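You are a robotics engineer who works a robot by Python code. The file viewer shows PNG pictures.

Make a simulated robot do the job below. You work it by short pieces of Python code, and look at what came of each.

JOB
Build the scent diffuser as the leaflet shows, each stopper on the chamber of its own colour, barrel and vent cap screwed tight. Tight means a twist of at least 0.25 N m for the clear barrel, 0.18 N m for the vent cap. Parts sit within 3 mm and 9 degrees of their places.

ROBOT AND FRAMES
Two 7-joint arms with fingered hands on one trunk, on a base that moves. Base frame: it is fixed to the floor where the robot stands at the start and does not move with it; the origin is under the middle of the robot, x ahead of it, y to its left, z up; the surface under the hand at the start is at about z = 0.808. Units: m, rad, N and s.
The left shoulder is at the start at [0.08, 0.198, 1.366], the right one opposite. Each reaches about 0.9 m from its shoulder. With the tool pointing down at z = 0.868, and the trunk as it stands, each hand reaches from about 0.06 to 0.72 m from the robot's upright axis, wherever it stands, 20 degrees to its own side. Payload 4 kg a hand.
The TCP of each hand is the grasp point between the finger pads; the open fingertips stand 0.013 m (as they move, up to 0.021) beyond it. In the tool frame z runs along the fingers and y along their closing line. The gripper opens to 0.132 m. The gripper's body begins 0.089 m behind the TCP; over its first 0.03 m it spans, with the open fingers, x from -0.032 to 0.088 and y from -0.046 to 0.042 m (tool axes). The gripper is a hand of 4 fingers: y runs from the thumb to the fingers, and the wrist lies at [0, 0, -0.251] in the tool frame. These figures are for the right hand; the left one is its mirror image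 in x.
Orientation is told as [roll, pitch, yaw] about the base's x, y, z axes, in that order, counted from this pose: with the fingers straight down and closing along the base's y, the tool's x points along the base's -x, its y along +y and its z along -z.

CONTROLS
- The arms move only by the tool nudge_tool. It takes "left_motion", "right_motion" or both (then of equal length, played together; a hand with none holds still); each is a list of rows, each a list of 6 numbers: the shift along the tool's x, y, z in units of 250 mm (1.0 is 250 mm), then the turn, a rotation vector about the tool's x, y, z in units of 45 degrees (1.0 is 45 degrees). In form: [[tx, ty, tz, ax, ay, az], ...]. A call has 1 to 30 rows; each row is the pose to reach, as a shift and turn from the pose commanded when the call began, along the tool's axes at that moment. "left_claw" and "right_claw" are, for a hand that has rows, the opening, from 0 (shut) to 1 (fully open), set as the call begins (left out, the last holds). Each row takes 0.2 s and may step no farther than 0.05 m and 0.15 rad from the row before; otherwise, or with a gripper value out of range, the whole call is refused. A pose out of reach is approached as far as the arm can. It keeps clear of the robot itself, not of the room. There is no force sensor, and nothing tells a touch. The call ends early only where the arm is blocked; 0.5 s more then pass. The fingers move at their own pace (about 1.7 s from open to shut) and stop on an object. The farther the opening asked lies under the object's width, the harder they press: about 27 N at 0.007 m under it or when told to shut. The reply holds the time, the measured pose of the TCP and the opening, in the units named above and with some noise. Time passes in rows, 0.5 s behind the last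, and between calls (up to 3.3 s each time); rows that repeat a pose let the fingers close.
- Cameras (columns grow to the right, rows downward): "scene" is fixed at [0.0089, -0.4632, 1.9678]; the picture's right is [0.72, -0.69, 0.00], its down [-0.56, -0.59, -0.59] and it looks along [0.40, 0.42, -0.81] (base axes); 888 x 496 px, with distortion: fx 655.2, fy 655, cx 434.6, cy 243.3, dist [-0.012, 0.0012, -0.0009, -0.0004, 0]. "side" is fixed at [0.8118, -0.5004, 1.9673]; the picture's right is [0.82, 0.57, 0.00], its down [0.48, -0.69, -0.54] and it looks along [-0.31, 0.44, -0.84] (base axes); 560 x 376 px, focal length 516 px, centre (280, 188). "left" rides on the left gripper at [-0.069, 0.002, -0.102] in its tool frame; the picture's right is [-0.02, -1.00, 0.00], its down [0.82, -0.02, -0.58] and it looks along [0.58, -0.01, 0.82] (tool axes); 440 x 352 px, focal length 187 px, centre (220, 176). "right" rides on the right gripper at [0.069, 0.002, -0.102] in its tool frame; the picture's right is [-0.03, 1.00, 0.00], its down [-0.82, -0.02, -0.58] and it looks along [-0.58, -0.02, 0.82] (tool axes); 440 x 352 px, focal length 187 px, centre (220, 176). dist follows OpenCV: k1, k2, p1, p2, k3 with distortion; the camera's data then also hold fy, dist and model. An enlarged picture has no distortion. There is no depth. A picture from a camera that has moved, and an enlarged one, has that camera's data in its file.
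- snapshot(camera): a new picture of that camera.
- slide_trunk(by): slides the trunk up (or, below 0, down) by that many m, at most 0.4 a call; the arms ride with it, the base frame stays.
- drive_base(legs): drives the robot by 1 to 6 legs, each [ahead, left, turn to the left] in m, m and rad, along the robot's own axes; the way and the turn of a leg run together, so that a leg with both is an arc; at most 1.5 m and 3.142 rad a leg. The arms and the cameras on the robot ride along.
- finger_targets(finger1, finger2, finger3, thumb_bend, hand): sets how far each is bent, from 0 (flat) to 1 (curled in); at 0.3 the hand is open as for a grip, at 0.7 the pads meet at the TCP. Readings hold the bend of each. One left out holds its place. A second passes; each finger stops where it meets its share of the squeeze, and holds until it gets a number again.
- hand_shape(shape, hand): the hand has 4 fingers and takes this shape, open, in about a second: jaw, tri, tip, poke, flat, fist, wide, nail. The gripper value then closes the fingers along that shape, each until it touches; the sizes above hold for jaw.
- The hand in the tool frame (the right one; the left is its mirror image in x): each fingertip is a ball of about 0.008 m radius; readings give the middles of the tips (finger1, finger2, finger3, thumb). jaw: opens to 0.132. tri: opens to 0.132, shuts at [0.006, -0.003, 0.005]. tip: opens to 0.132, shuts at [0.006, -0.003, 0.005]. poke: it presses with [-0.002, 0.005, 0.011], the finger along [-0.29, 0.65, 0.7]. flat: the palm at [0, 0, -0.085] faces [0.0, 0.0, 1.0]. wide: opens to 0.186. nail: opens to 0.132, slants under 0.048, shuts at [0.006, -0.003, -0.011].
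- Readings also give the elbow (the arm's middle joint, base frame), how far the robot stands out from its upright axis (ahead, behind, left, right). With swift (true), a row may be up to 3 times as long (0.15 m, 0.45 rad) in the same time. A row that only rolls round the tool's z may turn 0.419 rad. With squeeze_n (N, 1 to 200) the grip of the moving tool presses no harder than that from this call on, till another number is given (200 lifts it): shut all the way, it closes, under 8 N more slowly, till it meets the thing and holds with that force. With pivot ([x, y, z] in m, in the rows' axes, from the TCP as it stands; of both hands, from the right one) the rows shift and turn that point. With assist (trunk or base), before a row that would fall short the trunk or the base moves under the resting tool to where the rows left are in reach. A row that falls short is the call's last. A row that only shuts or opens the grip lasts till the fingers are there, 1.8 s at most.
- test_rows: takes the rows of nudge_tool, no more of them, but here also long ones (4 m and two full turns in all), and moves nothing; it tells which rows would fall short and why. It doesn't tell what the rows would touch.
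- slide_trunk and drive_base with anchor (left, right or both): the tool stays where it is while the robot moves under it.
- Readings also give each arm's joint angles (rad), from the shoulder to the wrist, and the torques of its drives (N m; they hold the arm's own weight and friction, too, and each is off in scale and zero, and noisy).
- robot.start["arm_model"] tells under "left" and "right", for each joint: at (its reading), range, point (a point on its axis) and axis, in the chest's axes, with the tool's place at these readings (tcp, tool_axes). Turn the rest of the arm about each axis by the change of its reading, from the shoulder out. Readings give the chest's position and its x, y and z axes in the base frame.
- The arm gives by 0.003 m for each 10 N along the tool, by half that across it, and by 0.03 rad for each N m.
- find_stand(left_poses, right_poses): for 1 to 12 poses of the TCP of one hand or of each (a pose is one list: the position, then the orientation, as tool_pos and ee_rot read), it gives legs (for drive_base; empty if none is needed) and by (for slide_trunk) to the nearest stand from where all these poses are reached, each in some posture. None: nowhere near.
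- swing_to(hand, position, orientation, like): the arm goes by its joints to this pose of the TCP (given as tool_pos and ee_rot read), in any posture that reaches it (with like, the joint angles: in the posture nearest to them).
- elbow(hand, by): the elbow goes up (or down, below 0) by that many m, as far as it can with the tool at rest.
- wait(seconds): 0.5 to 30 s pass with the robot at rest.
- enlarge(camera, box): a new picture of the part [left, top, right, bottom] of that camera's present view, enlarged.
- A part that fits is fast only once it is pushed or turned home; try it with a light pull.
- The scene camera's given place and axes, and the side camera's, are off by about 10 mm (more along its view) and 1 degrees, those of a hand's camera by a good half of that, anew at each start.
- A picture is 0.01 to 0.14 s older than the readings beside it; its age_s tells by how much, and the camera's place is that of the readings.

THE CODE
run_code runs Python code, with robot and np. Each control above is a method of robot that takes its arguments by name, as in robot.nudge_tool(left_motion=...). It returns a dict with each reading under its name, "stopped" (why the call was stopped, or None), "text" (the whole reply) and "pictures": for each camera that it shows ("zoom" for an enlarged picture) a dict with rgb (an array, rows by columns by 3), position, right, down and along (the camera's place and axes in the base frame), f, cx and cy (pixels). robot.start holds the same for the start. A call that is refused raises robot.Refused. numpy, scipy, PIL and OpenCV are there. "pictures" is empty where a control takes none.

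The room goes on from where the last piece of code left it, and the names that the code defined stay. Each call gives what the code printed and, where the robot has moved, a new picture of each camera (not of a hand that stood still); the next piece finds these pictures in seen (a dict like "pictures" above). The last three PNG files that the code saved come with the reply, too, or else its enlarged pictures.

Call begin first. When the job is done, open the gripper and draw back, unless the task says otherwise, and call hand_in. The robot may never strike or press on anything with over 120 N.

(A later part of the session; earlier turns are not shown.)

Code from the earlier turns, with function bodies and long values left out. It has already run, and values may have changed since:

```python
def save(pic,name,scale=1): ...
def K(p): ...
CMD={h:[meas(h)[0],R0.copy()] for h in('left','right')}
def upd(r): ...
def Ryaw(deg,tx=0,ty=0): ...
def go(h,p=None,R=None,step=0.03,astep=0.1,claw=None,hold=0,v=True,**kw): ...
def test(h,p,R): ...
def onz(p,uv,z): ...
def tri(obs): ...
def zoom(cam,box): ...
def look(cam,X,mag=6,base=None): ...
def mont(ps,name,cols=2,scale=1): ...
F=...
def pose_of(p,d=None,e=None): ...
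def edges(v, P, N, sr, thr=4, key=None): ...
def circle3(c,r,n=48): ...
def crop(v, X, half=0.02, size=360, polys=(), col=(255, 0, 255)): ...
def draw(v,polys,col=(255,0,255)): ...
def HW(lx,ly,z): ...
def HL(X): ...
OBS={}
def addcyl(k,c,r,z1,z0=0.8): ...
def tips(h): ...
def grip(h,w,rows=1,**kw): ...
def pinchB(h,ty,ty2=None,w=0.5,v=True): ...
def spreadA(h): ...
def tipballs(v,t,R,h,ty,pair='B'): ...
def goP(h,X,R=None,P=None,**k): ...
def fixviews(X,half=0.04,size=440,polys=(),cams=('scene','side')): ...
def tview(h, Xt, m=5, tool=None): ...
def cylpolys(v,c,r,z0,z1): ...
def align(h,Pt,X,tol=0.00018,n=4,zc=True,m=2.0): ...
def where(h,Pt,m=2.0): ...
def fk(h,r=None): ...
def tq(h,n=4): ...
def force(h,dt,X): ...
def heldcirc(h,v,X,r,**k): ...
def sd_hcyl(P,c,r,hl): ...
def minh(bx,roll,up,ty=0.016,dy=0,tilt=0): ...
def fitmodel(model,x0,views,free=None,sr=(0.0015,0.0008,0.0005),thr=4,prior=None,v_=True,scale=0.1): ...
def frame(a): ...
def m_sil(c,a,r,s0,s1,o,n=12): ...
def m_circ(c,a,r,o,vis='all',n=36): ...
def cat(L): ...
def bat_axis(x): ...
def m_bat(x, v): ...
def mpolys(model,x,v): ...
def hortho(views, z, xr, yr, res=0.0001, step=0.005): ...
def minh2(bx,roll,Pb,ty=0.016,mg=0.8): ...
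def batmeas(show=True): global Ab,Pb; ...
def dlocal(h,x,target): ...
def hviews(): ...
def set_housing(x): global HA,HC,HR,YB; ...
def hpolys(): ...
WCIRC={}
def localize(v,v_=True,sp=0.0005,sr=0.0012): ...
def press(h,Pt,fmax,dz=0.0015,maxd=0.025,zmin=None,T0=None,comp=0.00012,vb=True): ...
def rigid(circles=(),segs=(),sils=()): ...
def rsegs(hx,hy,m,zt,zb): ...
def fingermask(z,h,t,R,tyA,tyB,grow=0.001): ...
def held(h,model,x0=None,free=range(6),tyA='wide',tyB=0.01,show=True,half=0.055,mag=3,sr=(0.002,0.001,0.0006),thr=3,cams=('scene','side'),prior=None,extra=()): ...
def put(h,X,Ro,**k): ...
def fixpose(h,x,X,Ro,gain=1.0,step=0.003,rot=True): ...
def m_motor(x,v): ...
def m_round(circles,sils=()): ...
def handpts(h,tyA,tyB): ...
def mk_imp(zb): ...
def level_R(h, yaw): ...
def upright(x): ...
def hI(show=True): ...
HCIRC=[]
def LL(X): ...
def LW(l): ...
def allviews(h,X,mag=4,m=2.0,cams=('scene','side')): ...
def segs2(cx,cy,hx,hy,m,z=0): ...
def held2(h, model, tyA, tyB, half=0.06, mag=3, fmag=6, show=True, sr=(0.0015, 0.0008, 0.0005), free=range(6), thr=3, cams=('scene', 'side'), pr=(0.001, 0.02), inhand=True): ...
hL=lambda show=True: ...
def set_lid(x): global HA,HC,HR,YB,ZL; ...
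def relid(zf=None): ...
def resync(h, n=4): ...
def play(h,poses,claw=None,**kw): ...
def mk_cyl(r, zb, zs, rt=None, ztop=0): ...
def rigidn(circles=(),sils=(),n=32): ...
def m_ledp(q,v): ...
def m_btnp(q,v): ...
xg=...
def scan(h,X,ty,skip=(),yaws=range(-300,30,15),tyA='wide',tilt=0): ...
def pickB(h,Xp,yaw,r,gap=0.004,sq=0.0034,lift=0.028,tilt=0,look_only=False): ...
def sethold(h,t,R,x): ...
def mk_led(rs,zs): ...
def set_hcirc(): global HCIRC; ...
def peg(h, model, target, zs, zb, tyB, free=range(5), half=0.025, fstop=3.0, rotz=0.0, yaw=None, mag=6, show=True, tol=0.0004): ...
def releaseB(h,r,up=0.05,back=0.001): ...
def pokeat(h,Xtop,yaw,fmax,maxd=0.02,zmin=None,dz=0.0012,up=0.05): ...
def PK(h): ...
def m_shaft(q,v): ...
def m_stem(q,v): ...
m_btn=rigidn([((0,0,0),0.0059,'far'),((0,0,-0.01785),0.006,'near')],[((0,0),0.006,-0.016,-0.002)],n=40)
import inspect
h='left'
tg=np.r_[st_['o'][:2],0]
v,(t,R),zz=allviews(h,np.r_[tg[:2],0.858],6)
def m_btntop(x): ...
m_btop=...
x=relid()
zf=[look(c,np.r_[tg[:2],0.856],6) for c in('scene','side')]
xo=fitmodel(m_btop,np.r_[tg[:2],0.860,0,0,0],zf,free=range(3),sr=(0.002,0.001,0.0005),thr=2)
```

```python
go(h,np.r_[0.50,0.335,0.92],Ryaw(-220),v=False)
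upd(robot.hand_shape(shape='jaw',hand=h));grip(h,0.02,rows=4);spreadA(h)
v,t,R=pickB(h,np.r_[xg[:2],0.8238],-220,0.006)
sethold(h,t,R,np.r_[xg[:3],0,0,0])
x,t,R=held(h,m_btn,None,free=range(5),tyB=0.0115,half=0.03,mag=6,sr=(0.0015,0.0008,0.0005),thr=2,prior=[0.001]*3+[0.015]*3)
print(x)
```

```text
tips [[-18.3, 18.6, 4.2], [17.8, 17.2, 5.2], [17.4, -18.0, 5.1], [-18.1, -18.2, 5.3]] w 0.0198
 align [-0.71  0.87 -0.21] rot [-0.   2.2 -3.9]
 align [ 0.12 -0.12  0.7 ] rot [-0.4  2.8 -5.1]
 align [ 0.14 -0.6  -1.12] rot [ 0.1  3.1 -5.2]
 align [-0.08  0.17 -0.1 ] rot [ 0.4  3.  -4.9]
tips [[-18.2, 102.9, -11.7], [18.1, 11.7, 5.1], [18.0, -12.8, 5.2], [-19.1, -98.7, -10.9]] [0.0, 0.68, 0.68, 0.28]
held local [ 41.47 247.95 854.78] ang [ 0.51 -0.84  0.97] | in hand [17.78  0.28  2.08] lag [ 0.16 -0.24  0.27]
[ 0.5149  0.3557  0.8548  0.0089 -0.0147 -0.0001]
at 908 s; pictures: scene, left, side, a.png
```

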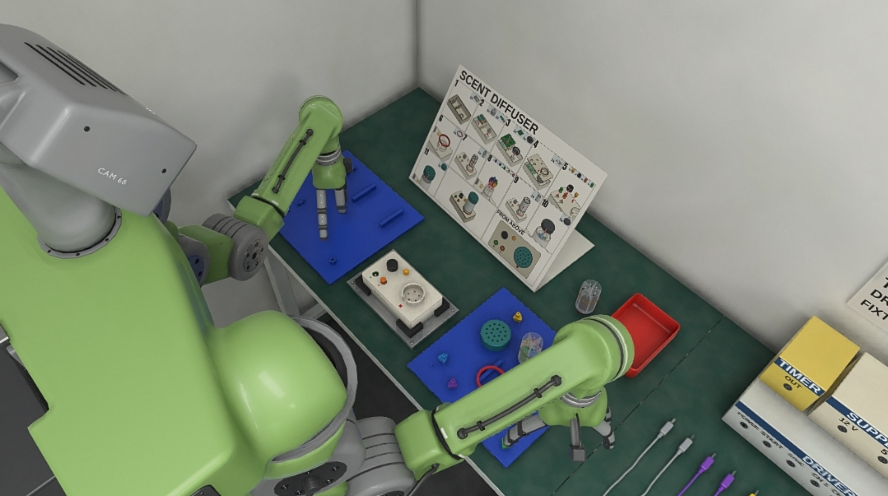

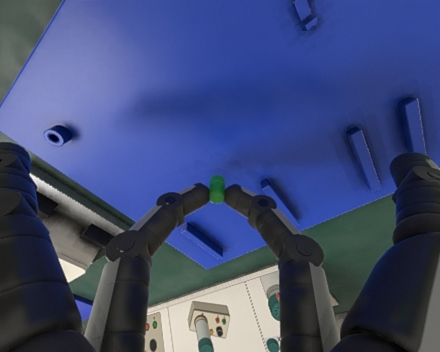

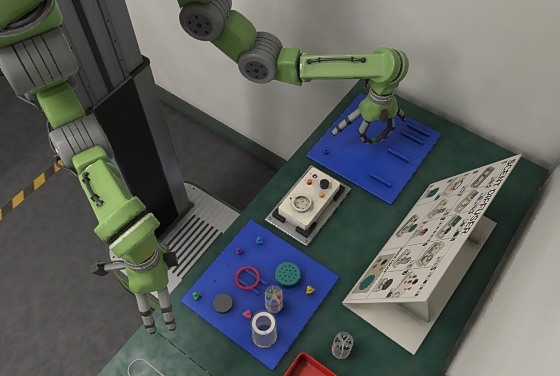

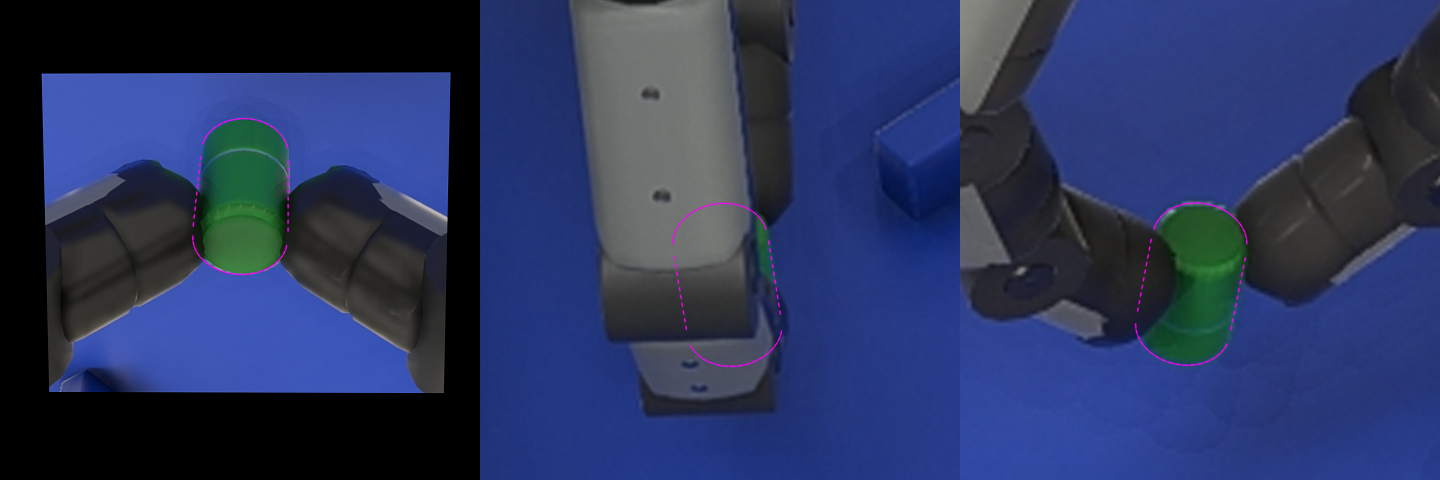

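```python
go(h,CMD[h][0]+[0,0,0.05],step=0.01,v=False)
tg=HW(-0.0217,0.0574,0)
put(h,np.r_[tg[:2],0.905],level_R(h,-236),step=0.02,hold=2)
x,T0=peg(h,m_btn,tg,[0.885,0.876,0.873,0.8718],-0.0185,0.0115,free=range(5),half=0.025,rotz=0.874)
```

```text
left p [0.4402 0.1812 0.9082] err mm [ 1.4 -0.   1. ] rot err mrad [-4.  1. -6.] w 0.1876 q [-0.04 -0.33  0.93  1.38  1.12 -2.66 -1.4 ]
held local [-21.2   57.22 906.5 ] ang [ -0.97  -0.08 -15.03] | in hand [17.41 -0.    1.81] lag [ 0.54 -0.6   1.19]
held local [-21.89  57.17 884.82] ang [ -0.56  -1.   -15.05] | in hand [17.44  0.04  1.93] lag [ 0.26 -0.64  1.03]
   z 885.0 end off [ 0.07 -0.49] F [0. 0. 0.]
held local [-21.76  57.17 875.07] ang [  0.92   1.45 -15.07] | in hand [17.45 -0.01  1.96] lag [ 0.14 -0.78  0.31]
   z 876.0 end off [-0.43  0.19] F [-0.3  0.2  0.3]
held local [-21.09  58.07 874.09] ang [  0.97   2.65 -14.92] | in hand [17.95 -0.21  2.37] lag [0.04 0.52 1.77]
   z 873.0 end off [-0.11  1.2 ] F [-0.   0.1 -0.1]
held local [-21.57  56.79 871.17] ang [  1.54   1.87 -15.  ] | in hand [17.87  0.    2.33] lag [-0.31  0.22  1.11]
   z 871.8 end off [-0.33  0.03] F [ 0.3  0.  -0.6]
at 920 s; pictures: scene, left, side, a.png
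```

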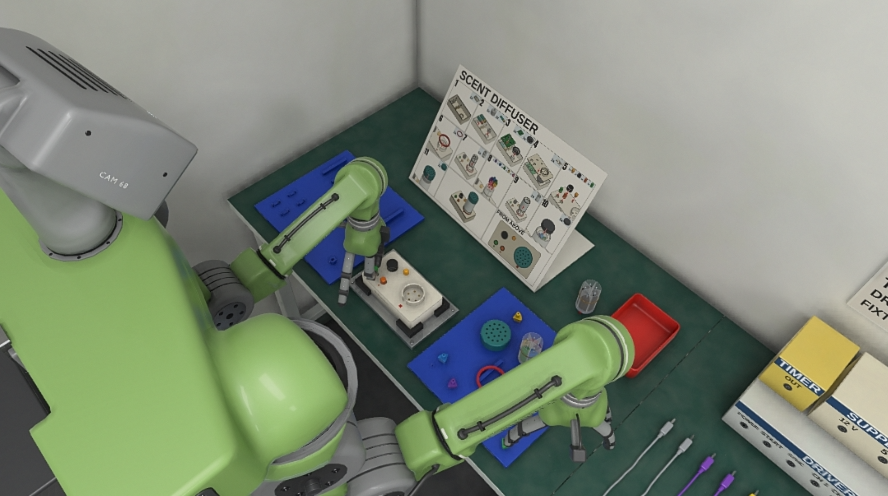

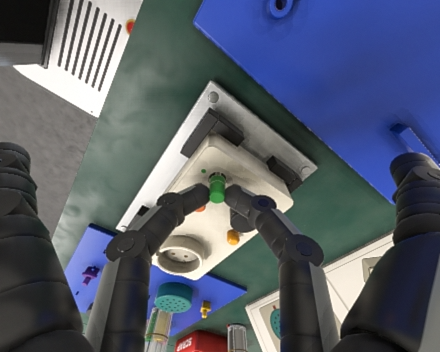

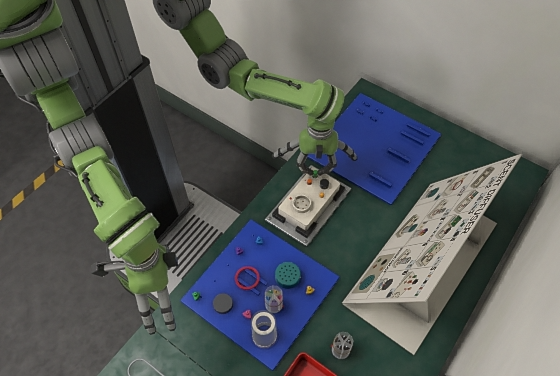

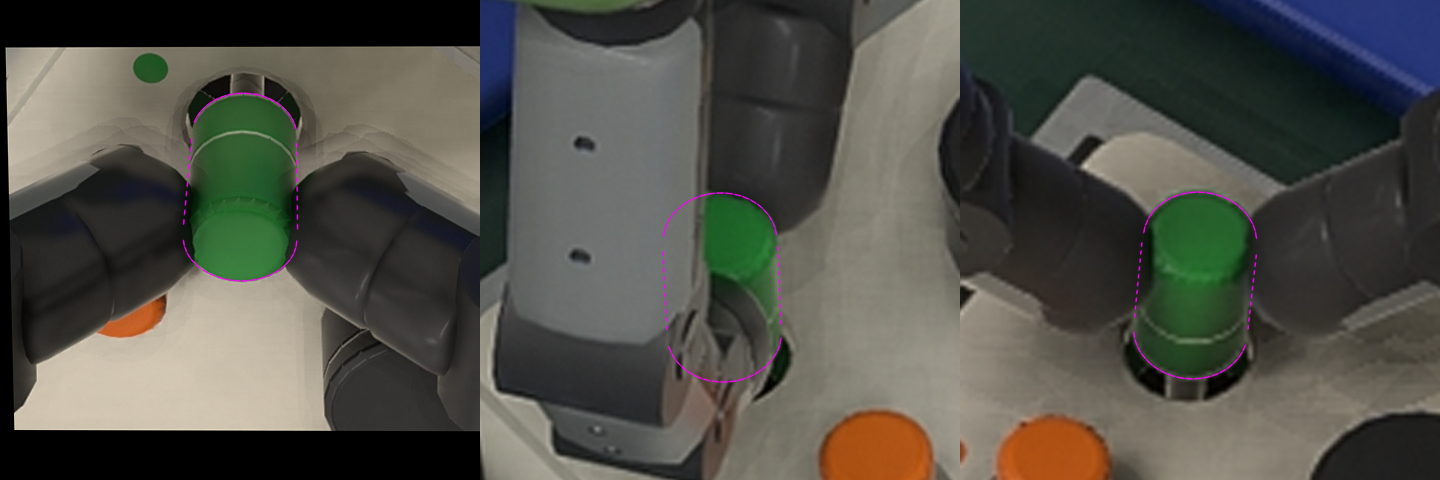

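```python
x,T0=peg(h,m_btop,tg,[0.869,0.867,0.8652,0.8635],-0.0185,0.0115,free=range(3),half=0.025,rotz=0.9)
```

```text
held local [-21.57  56.84 871.36] ang [  1.54   1.86 -15.01] | in hand [17.75 -0.15  2.17] lag [-0.37  0.09  1.13]
held local [-20.4   57.38 869.24] ang [  1.48   1.84 -15.02] | in hand [17.71 -0.14  2.12] lag [0.6  0.65 1.3 ]
   z 869.0 end off [0.86 0.58] F [0. 0. 0.]
held local [-21.47  56.57 867.16] ang [  1.56   1.85 -15.  ] | in hand [17.82 -0.06  2.24] lag [0.17 0.41 1.61]
   z 867.0 end off [-0.22 -0.19] F [-0.2 -0.   0.1]
held local [-21.31  57.35 864.47] ang [  1.55   1.84 -14.93] | in hand [17.91 -0.22  2.33] lag [-0.02  1.02  0.97]
   z 865.2 end off [-0.05  0.59] F [ 0.3 -0.  -0.2]
held local [-21.3   56.25 863.86] ang [  1.46   1.8  -15.05] | in hand [17.4  -0.3   1.79] lag [ 0.16 -0.07  0.74]
   z 863.5 end off [-0.05 -0.54] F [ 0.2 -0.  -0.1]
at 926 s; pictures: scene, left, side, a.png
```

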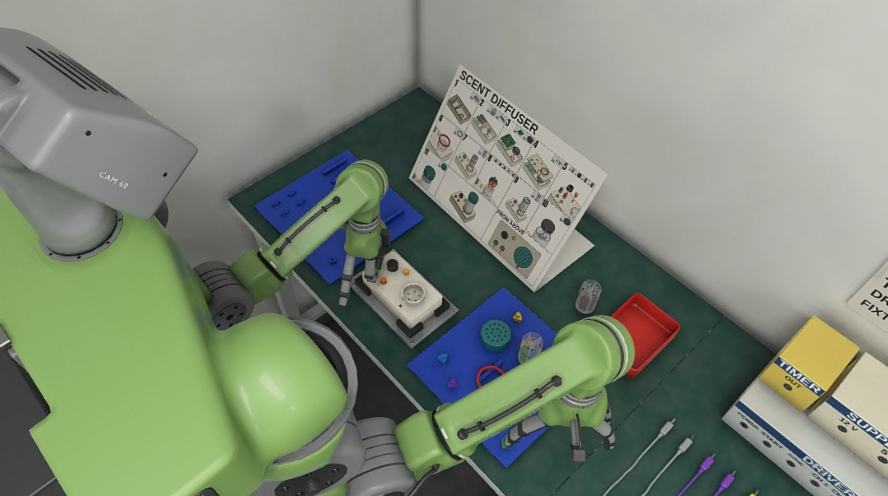

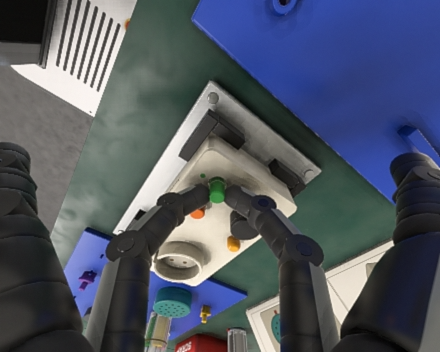

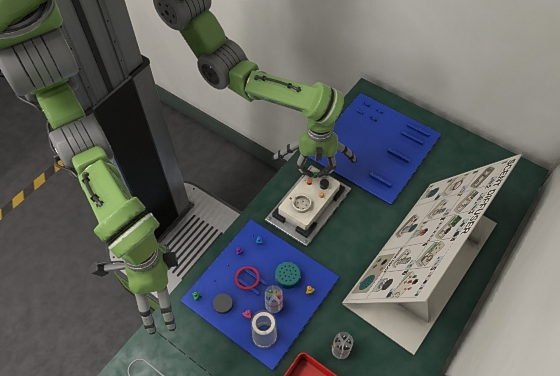

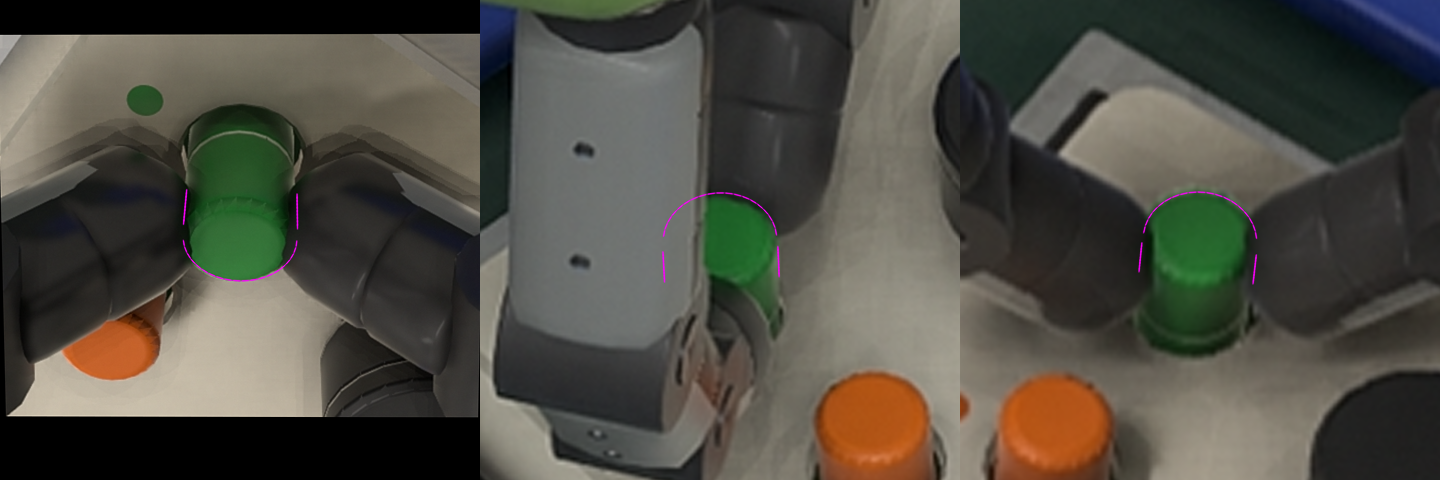

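```python
releaseB(h,0.006,up=0.06,back=0.0)
upd(robot.hand_shape(shape='poke',hand=h));upd(robot.wait(seconds=0.8))
print(np.round(tips(h)*1e3,1),PK(h))
zf=[look(c,np.r_[tg[:2],0.856],6) for c in('scene','side')]
xg2=fitmodel(m_btop,np.r_[tg[:2],0.860,0,0,0],zf,free=range(3),sr=(0.002,0.001,0.0005),thr=2)
mont([draw(crop(z,np.r_[tg[:2],0.856],0.035,600),mpolys(m_btop,xg2,z)) for z in zf],'a.png',2)
kn=HW(0.014,0.045,0.867)
for yaw in range(-120,-280,-20):
    R=Ryaw(yaw);t=np.r_[tg[:2],0.860]-R@PK(h);W=t+tips(h)@R.T
    print(yaw,np.round(np.linalg.norm(W[:,:2]-kn[:2],axis=1)*1e3-12),np.round(W[:,2]*1e3))
```

```text
[[-17.9  11.2 -34. ]
 [ 17.5  10.7 -33.4]
 [ 17.4 -10.8 -33. ]
 [ -1.6   0.5   5.2]] [0.     0.0005 0.0138]
fit [448.37 165.76 859.03   0.     0.     0.  ] n [33, 36] inl 0.59
-120 [24. 17. 38. 26.] [908. 907. 907. 869.]
-140 [31. 11. 32. 27.] [908. 907. 907. 869.]
-160 [37.  6. 25. 27.] [908. 907. 907. 869.]
-180 [41.  6. 18. 27.] [908. 907. 907. 869.]
-200 [45. 11. 11. 27.] [908. 907. 907. 869.]
-220 [46. 17.  6. 27.] [908. 907. 907. 869.]
-240 [46. 24.  5. 27.] [908. 907. 907. 869.]
-260 [45. 31.  9. 27.] [908. 907. 907. 869.]
at 933 s; pictures: scene, left, side, a.png
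```

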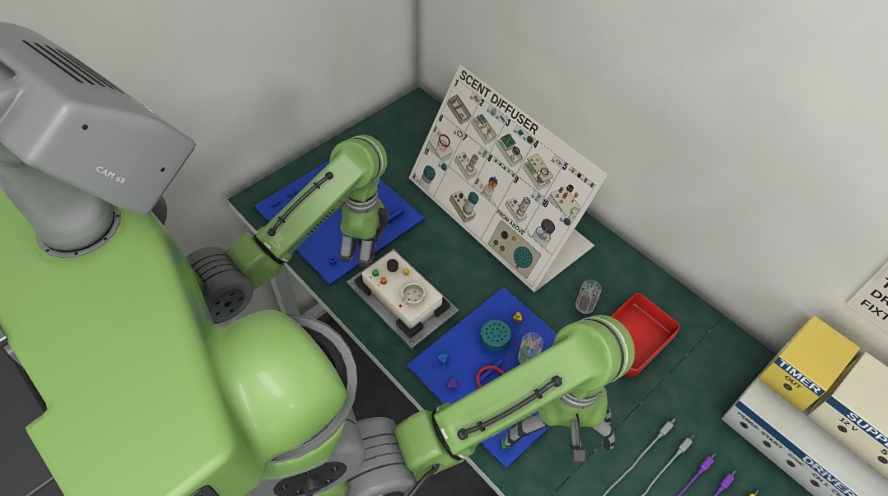

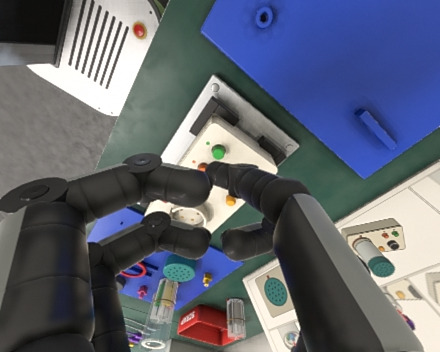

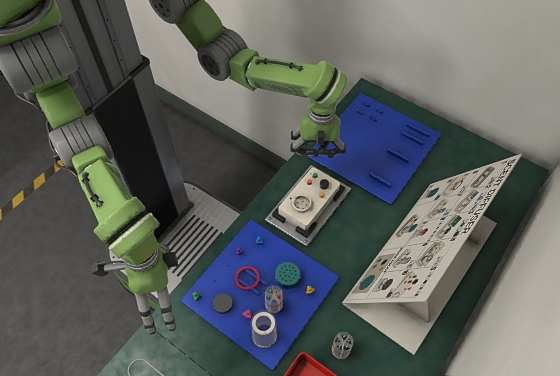

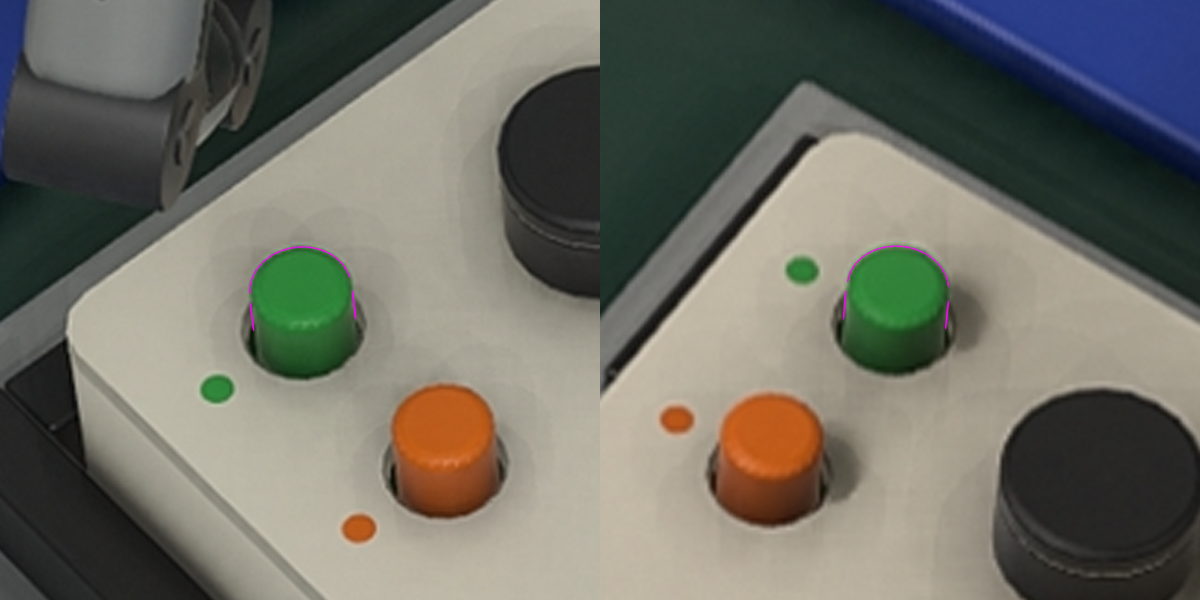

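```python
pokeat(h,np.r_[xg2[:2],0.860],-200,10,maxd=0.012,zmin=0.8535,up=0.07)
go(h,[0.44,0.33,0.98],Ryaw(-130),v=False)
upd(robot.hand_shape(shape='jaw',hand=h))
x=relid()
zf=[look(c,HW(0,0.02,0.856),6) for c in('scene','side')]
for ly in (0.0317,0.0574):
    xo=fitmodel(m_btop,np.r_[HW(-0.022,ly,0.859),0,0,0],zf,free=range(3),sr=(0.002,0.001,0.0005),thr=2);print(np.round(HL(xo)*1e3,2))
addcyl('gbin',HW(-0.022,0.0574,0)[:2],0.006,0.8605)
mont(zf,'a.png',2)
```

```text
align [ 0.05 -0.35 -0.45] rot [-1.1  2.7 -4.8]
cmd/meas/fk z:F  861.8/863.4/864.6:(0,-0,0.3) 860.6/862.0/863.7:(0,0,-0.1) 859.4/861.7/862.3:(1,-0,-2.4) 858.2/861.0/863.4:(0,0,-3.6) 857.0/860.7/862.5:(1,0,-6.3) 855.8/860.6/862.0:(3,-0,-10.1)
lid [469.23 108.59 850.86] [-0.04  0.   -0.97]
fit [447.86 140.69 859.2    0.     0.     0.  ] n [32, 39] inl 0.79
[-21.91  31.74 859.2 ]
fit [448.72 166.72 859.21   0.     0.     0.  ] n [32, 37] inl 0.71
[-21.49  57.78 859.21]
at 952 s; pictures: scene, left, side, a.png
```

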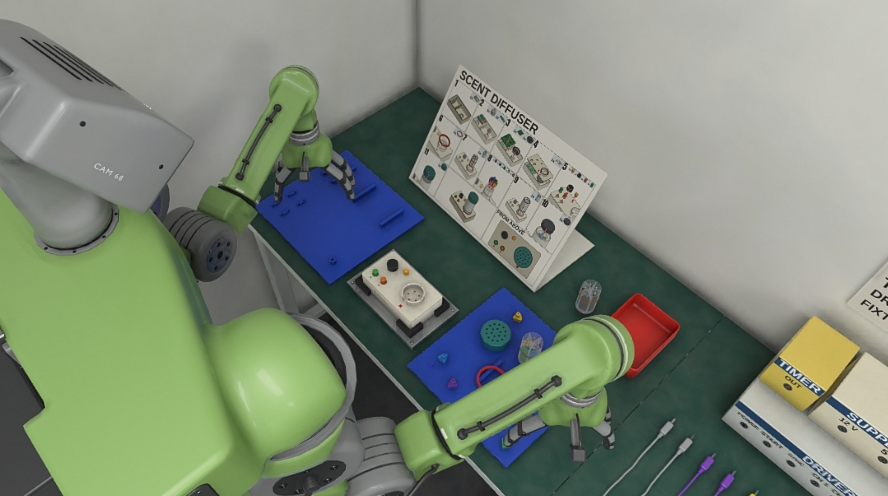

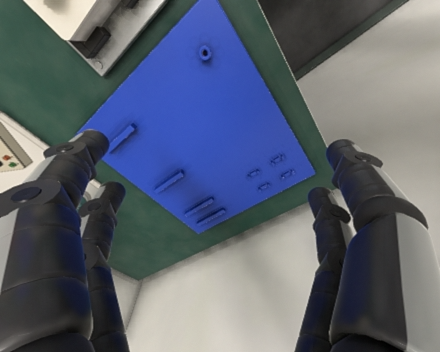

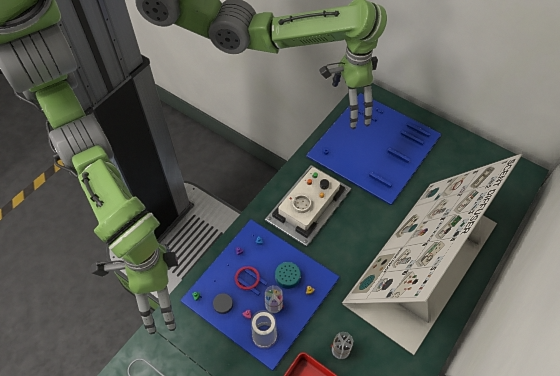

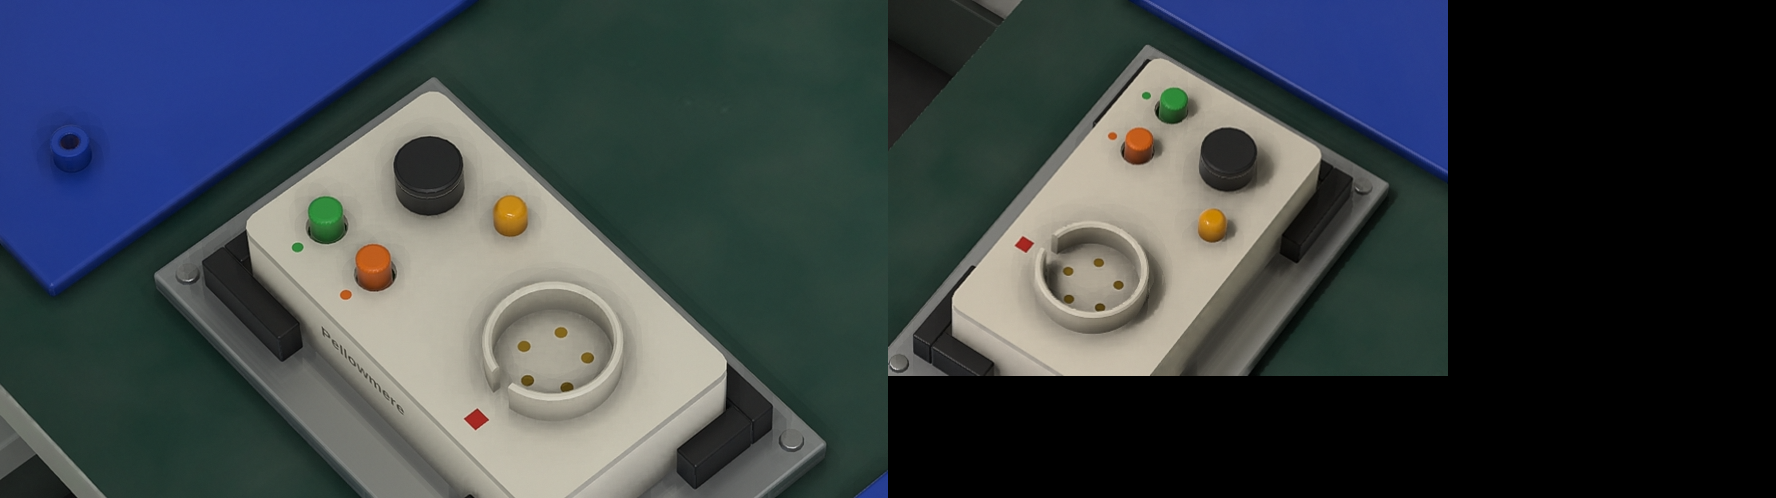

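```python
z1=zoom('scene',[410,110,560,200]);z2=zoom('scene',[440,170,590,280])
save(z1['rgb'],'l1.png',1.5);save(z2['rgb'],'l2.png',1.5)
z3=zoom('side',[180,215,345,376]);save(z3['rgb'],'l3.png',2.5)
import os;print([f for f in os.listdir('.') if not f[0].isdigit()])
```

```text
['l1.png', 'now.json', '.link', 'l2.png', '.new', 'a.png', 'l3.png', '.mark', 'c.png', '.shown', 'printed.txt', 'pics', 'b.png']
at 952 s; pictures: l1.png, l2.png, l3.png
```

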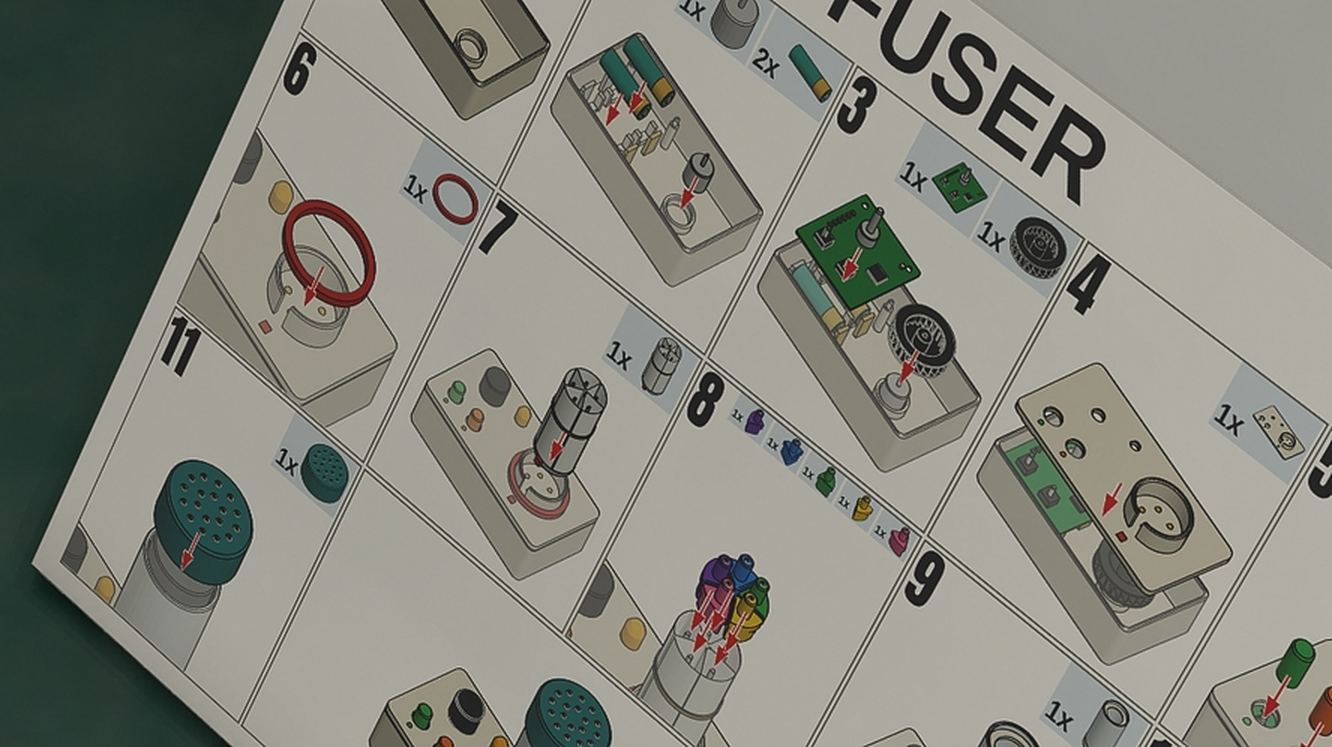

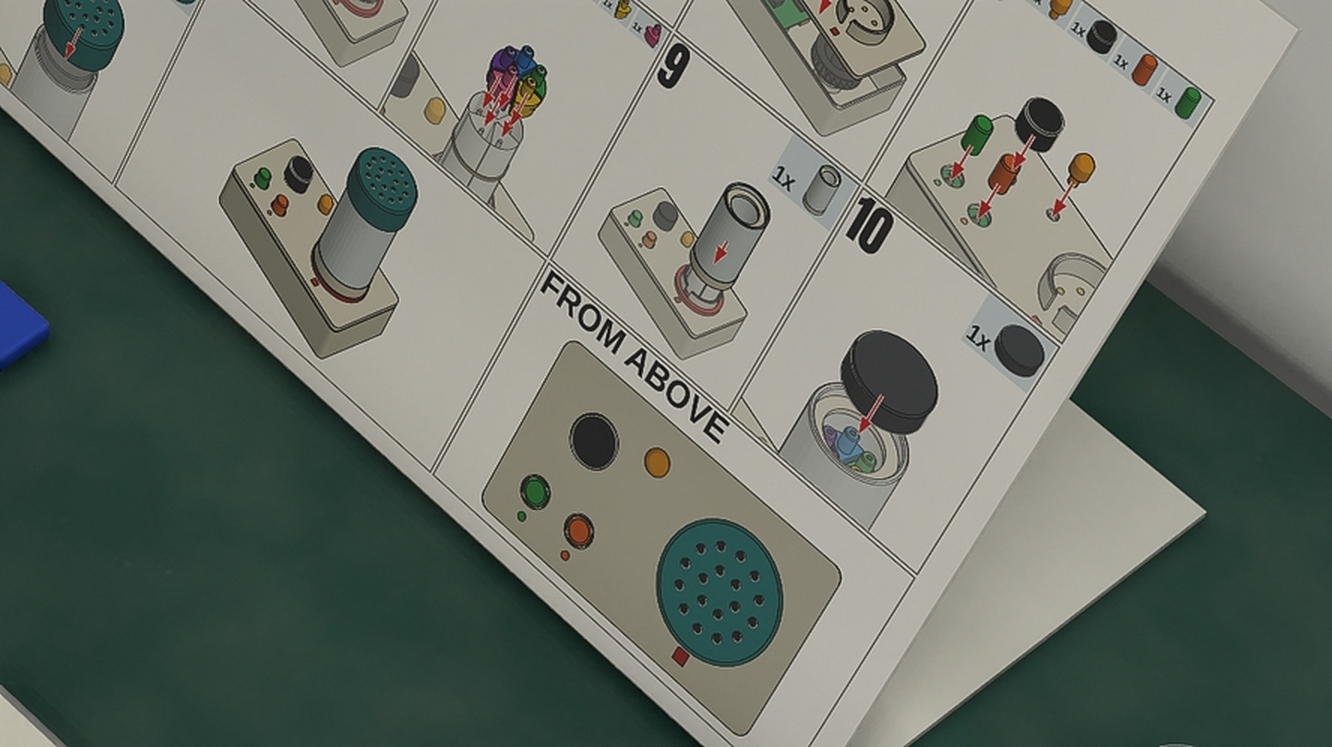

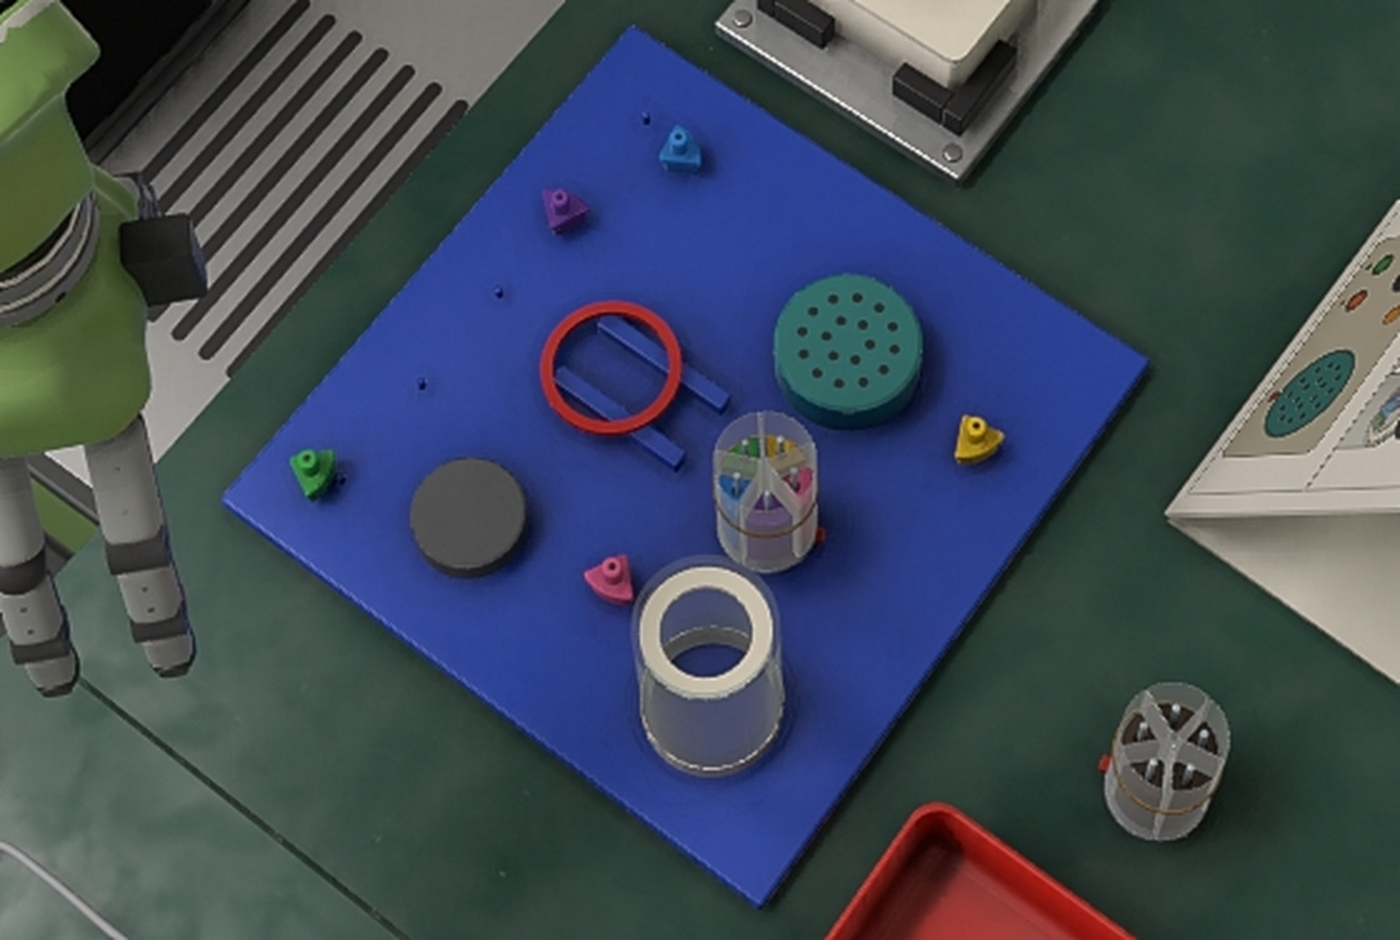

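```python
h='right';resync(h)
print(test(h,[0.33,-0.52,1.0],Ryaw(45)))
go(h,[0.33,-0.52,1.0],Ryaw(45))
PARTS={'ring':(0.465,-0.155,0.82),'cart':(0.55,-0.17,0.845),'barrel':(0.565,-0.25,0.86),'foam':(0.45,-0.24,0.815),'cap':(0.5383,-0.0934,0.82)}
for k in ['blue','yel','grn','pur','pink']: PARTS[k]=tuple(F[k]-[0,0,0.012])
PV={k:[look(c,np.array(X),6) for c in('scene','side')] for k,X in PARTS.items()}
mont([crop(z,np.array(PARTS[k]),hf,440) for k,hf in [('ring',0.045),('cart',0.05),('barrel',0.07),('foam',0.035)] for z in PV[k]],'a.png',4)
mont([crop(PV[k][i],np.array(PARTS[k]),0.02,340) for i in(0,1) for k in ['blue','yel','grn','pur','pink']],'b.png',5)
```

```text
resync [ 0.77  0.11 -0.85] [0.59 0.36 0.66] [-1.8  1.1  0.1]
every row is in reach
right fingertips at the last pose, as now bent (base frame): [[0.264, -0.48, 0.994], [0.29, -0.455, 0.995], [0.394, -0.56, 0.995], [0.368, -0.585, 0.995]]
right p [ 0.3292 -0.5209  1.0007] err mm [-0.8 -0.9  0.7] rot err mrad [-3. -4. -5.] w 0.131 q [ 0.92 -0.33  1.45  0.88  2.04  2.65 -1.23]
at 956 s; pictures: scene, right, left, side, a.png, b.png
```

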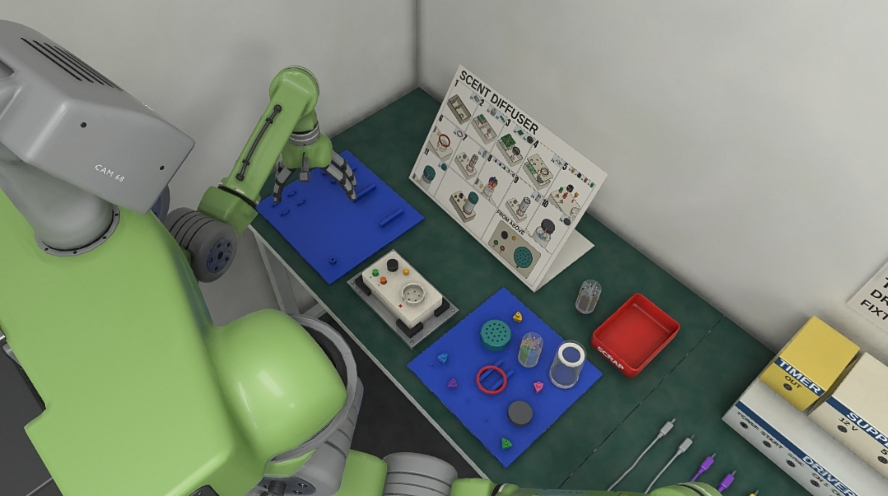

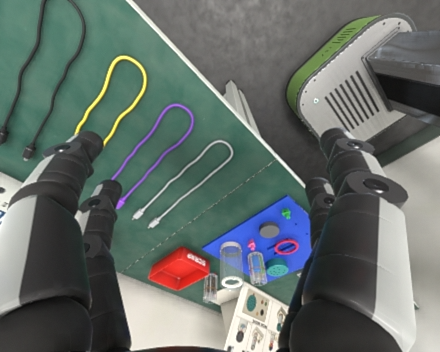

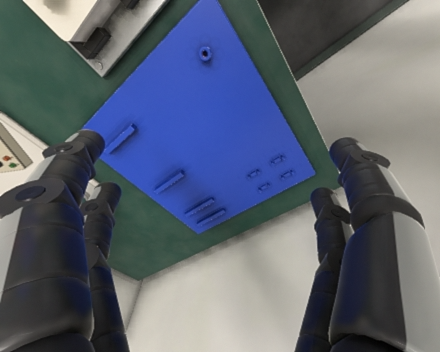

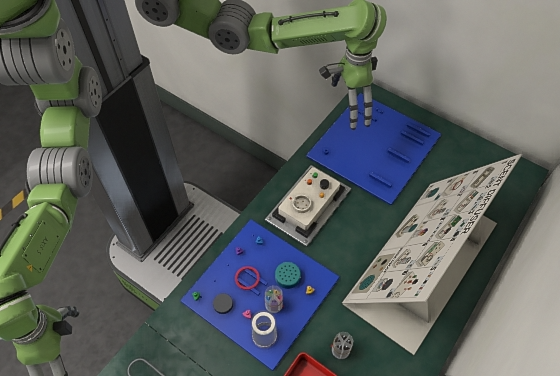

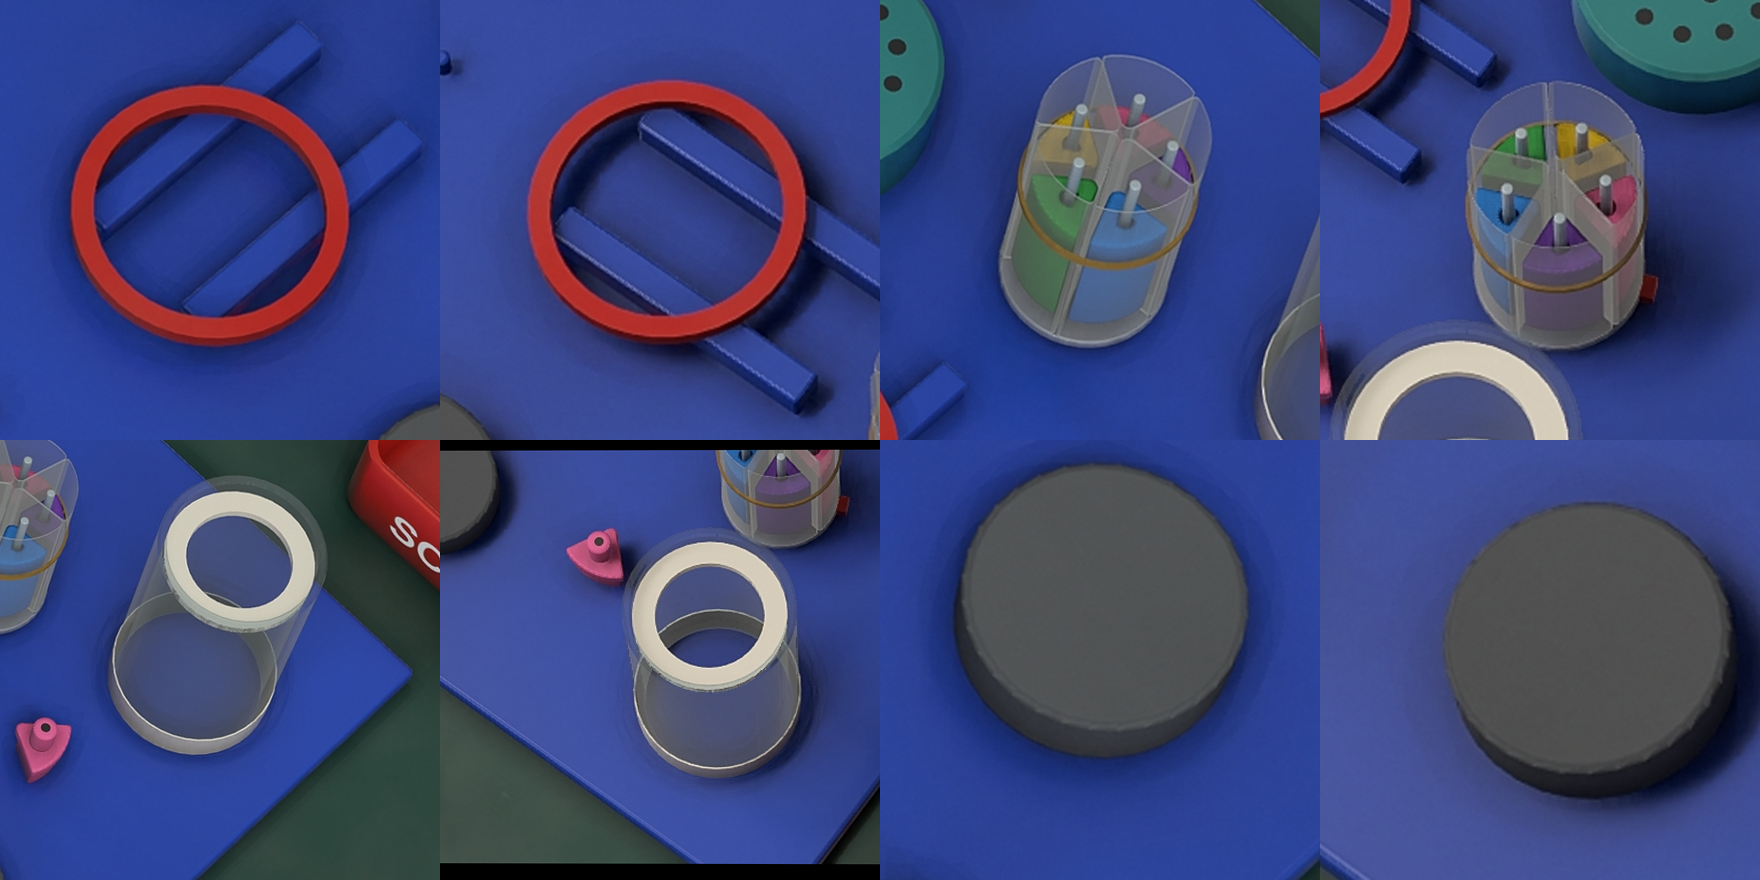

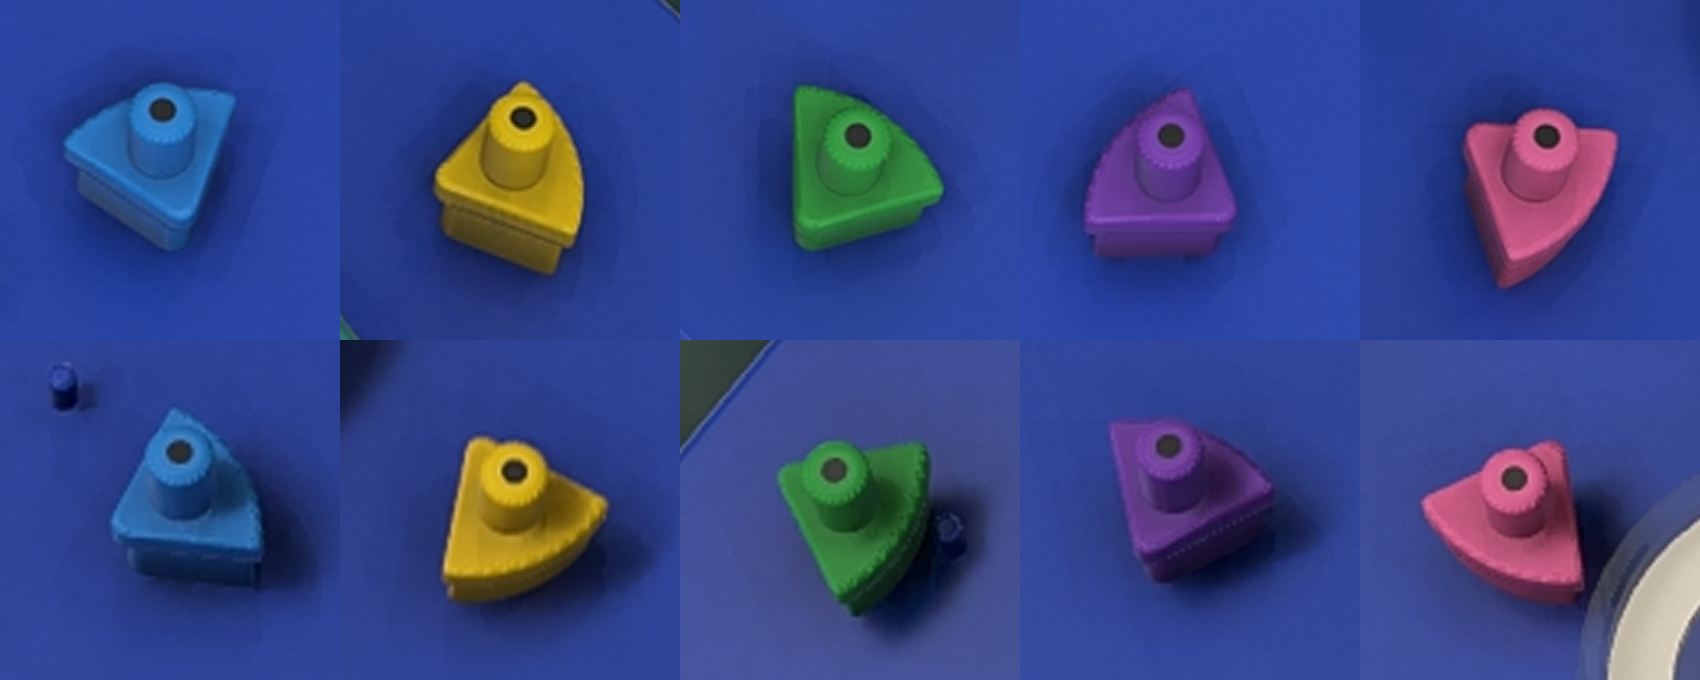

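```python
ZU=np.array([0,0,1.])
def pm_ring(x,v):
    o,_=pose_of(v);c=x[:3]
    return cat(m_circ(c,ZU,x[3],o,'far',60)+m_circ(c,ZU,x[4],o,'near',60)+m_circ(c-[0,0,x[5]],ZU,x[3],o,'near',60)+m_circ(c-[0,0,x[5]],ZU,x[4],o,'far',60))
def tri2(k,uv0,uv1,hf,size=440):
    a,b=[crop(z,np.array(PARTS[k]),hf,size) for z in PV[k]]
    return tri([a,b],[uv0,uv1])
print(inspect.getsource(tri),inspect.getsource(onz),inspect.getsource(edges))
```

```text
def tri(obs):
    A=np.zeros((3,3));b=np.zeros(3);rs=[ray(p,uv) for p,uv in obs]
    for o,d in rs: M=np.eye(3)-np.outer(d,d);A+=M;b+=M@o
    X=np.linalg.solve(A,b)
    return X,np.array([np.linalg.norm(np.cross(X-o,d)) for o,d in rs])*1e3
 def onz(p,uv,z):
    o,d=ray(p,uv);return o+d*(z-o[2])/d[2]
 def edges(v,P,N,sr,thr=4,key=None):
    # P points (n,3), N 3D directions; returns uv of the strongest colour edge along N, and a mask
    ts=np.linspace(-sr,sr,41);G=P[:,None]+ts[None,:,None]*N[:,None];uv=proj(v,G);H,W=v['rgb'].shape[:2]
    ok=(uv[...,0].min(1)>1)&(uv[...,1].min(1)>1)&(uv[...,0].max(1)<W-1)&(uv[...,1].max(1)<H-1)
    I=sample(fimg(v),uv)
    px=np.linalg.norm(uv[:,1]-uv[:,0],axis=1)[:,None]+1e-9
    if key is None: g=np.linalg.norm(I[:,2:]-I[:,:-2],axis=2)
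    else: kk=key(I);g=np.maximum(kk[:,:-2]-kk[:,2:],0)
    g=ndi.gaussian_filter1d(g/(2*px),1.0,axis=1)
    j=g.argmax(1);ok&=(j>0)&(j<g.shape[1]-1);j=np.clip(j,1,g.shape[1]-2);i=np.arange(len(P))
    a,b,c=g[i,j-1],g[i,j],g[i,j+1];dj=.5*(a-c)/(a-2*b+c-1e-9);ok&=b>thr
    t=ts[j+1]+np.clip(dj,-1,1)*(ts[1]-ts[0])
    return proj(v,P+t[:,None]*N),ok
at 956 s; pictures: none, as the robot has not moved
```

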